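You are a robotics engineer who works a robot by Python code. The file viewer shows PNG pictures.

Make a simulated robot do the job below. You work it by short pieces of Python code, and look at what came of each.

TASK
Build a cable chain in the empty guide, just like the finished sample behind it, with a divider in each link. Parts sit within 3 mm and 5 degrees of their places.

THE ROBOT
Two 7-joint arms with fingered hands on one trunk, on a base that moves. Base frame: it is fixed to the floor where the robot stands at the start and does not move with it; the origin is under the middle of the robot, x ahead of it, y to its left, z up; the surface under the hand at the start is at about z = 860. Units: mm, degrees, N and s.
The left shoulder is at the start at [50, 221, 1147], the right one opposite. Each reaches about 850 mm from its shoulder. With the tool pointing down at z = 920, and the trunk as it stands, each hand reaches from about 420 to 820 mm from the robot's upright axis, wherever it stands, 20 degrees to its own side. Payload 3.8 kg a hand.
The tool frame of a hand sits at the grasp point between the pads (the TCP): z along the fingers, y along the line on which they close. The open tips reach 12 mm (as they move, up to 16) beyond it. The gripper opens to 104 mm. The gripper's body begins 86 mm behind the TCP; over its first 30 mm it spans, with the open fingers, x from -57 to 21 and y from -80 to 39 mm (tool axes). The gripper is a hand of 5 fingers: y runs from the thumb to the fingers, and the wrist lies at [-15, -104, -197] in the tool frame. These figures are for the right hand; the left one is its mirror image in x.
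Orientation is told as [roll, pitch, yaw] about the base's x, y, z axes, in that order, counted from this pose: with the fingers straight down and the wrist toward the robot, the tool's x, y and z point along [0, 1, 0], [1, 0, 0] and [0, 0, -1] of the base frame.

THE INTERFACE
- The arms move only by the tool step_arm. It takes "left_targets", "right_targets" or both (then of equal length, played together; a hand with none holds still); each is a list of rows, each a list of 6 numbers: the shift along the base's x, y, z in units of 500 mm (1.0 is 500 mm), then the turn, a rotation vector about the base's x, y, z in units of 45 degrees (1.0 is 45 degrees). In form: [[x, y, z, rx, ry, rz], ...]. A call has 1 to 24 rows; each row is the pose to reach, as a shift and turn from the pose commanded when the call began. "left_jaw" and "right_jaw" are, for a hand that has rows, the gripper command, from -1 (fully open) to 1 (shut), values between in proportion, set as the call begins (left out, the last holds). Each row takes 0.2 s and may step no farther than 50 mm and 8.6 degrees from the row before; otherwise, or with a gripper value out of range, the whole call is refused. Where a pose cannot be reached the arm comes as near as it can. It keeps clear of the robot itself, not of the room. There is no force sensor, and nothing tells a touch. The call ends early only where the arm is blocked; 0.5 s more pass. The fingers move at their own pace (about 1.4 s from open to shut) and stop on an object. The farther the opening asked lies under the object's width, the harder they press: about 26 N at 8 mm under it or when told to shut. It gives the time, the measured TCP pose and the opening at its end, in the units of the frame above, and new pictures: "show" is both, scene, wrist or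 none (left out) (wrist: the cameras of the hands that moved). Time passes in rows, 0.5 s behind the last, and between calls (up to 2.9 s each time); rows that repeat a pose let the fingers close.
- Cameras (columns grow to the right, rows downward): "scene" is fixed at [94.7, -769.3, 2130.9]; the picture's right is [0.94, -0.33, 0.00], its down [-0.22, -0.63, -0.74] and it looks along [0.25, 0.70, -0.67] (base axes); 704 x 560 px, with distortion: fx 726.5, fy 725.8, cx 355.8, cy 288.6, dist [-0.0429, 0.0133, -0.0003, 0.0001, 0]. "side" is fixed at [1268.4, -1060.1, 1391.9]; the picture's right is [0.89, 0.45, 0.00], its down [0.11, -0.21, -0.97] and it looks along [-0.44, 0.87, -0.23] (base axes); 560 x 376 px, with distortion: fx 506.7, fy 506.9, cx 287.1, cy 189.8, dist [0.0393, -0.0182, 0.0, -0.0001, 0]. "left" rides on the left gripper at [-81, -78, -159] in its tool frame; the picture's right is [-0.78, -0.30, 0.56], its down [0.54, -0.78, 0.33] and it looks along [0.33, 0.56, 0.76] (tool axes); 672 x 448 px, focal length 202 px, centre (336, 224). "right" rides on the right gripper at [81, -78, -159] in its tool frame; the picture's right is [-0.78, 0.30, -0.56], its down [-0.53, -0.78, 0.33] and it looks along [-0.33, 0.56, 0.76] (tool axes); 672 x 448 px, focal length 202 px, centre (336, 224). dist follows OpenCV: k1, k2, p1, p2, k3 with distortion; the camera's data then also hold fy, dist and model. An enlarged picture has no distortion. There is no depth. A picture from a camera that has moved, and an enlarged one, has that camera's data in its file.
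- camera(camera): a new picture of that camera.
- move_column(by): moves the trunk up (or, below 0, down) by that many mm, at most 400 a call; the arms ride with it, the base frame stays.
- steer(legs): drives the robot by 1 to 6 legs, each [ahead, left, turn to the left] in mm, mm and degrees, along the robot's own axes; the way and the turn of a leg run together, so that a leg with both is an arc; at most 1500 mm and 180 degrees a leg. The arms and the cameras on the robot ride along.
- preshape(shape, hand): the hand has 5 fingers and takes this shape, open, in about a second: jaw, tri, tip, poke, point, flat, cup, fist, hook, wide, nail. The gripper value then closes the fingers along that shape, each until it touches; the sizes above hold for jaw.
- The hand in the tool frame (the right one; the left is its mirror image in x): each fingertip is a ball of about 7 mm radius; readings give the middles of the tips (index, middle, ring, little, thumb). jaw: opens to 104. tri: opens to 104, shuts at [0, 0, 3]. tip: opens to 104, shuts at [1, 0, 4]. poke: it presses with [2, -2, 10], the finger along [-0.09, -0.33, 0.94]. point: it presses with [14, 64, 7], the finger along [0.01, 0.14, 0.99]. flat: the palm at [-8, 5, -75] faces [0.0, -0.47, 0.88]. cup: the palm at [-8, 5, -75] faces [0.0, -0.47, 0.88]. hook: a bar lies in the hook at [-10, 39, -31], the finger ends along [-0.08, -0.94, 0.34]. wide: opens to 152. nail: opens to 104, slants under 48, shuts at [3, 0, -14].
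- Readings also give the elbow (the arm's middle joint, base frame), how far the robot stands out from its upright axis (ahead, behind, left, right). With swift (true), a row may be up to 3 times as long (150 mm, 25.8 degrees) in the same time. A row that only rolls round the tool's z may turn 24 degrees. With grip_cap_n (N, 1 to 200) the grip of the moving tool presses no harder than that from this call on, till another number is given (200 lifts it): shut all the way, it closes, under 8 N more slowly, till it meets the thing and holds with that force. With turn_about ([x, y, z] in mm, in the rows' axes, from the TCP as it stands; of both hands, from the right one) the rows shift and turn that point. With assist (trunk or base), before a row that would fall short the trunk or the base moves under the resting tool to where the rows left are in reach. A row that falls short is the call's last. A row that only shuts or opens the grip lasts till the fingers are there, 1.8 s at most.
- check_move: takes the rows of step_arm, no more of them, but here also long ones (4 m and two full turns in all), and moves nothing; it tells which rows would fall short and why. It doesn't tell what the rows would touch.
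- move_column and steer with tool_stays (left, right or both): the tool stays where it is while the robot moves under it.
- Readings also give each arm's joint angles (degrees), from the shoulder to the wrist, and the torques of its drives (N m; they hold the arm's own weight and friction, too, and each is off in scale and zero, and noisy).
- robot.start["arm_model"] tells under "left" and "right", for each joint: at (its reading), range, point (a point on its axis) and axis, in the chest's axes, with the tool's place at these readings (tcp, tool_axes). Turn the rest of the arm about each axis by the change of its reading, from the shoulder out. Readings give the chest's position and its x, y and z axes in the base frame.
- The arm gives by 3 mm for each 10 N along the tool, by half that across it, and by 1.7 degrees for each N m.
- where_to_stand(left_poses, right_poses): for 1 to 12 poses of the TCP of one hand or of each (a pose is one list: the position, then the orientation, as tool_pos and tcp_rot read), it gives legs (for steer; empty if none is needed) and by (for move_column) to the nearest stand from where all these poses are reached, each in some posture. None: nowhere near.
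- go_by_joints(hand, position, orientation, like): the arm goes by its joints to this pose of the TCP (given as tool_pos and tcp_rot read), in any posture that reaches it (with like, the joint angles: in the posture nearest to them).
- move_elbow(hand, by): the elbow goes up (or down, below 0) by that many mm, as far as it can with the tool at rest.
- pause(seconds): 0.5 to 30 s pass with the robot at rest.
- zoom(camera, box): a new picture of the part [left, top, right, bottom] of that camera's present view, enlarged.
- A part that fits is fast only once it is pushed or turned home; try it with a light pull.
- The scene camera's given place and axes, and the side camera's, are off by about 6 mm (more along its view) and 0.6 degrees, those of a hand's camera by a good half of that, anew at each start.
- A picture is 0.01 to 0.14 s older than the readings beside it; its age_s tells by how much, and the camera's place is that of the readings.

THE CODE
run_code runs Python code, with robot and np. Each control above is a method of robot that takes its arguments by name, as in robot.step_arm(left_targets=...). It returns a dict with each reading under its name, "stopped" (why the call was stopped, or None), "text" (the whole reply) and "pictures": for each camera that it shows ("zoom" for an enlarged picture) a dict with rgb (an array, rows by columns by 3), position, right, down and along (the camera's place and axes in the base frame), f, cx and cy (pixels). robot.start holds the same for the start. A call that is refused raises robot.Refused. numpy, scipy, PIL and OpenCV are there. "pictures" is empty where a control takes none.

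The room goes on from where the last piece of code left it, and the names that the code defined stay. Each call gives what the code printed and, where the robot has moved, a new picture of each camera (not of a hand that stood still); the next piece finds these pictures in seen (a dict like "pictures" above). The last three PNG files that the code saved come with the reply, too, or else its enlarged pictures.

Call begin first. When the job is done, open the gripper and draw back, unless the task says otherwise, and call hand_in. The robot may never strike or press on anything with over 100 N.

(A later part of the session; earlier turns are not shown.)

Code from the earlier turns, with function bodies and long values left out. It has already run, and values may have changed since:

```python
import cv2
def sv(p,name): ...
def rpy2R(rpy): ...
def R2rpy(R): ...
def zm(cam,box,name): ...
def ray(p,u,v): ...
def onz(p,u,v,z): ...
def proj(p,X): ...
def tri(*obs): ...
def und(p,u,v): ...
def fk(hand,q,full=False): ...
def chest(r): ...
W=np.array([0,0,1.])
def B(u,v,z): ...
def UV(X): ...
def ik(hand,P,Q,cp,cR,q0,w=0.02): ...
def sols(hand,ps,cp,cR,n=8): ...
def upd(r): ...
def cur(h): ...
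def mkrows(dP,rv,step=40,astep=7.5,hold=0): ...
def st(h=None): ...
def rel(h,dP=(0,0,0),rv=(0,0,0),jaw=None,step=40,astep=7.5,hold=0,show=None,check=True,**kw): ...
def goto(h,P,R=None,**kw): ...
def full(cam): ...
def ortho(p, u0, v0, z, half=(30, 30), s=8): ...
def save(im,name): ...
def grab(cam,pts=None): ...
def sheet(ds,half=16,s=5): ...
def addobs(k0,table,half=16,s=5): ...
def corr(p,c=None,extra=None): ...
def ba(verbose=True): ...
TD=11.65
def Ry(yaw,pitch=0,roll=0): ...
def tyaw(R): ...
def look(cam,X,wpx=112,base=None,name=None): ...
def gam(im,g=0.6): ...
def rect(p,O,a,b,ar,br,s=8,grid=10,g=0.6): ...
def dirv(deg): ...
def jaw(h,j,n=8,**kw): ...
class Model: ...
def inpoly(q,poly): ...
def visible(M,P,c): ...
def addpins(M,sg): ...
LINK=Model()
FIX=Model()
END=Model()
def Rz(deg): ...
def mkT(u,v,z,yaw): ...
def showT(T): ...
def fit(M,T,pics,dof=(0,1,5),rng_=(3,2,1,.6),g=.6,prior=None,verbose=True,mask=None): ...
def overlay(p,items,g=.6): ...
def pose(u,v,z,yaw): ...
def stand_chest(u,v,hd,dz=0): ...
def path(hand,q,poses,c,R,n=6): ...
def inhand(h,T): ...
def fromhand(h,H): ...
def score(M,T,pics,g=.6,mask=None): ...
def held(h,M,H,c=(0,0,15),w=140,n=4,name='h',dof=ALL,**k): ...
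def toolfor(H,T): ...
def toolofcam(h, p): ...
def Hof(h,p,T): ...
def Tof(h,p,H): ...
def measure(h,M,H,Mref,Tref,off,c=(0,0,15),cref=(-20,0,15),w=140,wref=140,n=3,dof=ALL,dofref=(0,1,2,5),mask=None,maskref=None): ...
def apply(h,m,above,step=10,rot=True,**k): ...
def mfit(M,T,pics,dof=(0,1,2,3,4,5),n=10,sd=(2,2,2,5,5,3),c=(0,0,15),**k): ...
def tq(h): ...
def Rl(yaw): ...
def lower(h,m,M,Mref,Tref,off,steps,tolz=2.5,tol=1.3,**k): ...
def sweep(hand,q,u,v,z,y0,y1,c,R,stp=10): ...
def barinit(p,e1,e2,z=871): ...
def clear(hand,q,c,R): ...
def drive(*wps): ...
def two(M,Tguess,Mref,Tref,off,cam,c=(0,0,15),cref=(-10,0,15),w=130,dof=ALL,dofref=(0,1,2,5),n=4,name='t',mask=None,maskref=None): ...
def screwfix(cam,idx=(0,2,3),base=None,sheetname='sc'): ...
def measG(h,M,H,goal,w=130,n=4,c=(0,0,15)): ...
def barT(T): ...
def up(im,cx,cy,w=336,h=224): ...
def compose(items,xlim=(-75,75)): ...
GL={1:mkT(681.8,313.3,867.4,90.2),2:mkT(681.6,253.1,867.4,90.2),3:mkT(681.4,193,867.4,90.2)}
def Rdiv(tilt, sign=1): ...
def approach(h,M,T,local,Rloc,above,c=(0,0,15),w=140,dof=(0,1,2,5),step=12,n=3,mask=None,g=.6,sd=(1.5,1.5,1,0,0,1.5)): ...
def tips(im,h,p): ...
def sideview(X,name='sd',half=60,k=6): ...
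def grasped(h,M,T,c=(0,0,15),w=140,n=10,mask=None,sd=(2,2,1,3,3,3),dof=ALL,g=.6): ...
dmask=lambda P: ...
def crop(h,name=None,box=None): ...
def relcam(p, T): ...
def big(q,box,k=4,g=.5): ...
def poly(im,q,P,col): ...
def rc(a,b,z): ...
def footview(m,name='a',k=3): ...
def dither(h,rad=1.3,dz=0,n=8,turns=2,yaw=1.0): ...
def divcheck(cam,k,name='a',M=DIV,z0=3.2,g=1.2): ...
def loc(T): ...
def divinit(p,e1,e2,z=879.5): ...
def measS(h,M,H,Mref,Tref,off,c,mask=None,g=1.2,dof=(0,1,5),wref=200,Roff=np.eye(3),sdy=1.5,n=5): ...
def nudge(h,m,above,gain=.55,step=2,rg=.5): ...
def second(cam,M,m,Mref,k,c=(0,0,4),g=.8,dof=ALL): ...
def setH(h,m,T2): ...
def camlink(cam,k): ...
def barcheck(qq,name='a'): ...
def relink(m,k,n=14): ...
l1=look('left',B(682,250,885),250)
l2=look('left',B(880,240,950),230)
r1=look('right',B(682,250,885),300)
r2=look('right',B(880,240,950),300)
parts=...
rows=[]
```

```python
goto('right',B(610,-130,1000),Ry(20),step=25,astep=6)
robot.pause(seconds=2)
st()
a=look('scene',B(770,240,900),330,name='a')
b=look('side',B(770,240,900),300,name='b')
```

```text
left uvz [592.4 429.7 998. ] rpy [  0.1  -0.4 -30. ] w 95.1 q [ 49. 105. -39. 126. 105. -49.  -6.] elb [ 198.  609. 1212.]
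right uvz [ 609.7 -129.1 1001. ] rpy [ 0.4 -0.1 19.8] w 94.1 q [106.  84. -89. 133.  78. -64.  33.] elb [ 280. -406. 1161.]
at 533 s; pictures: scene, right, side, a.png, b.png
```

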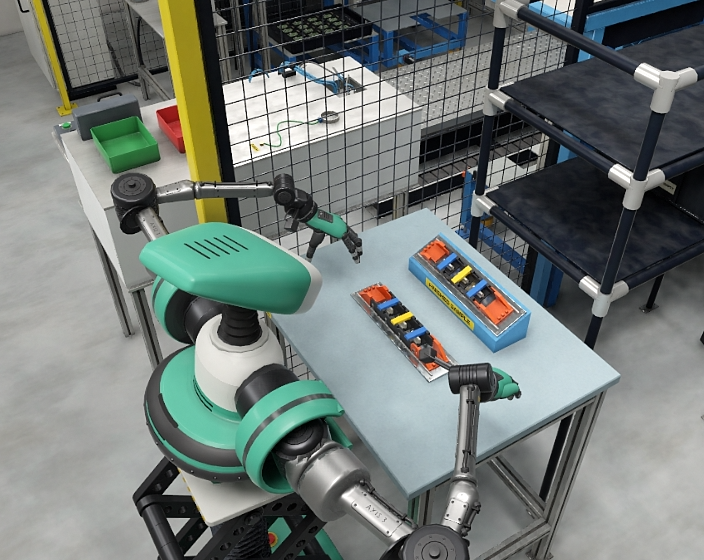

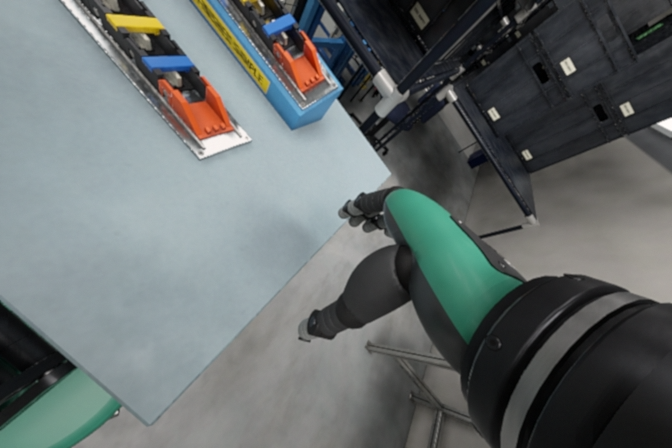

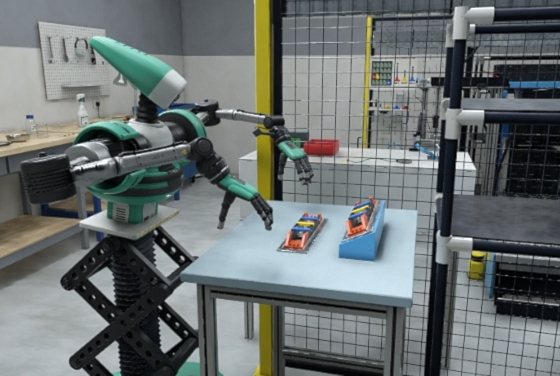

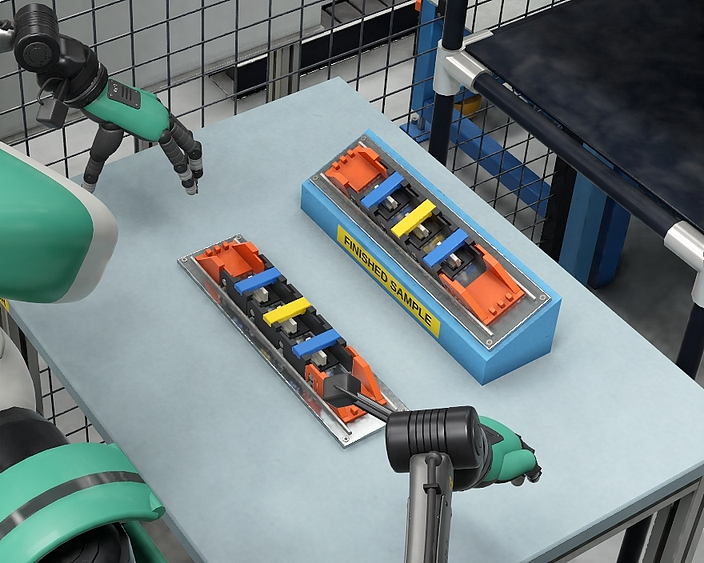

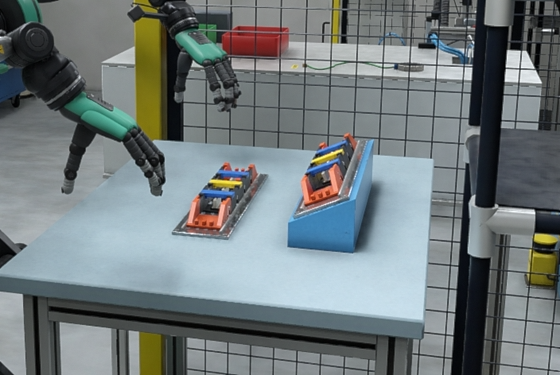

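Request:
hand_in()

```text
Handed in.
```

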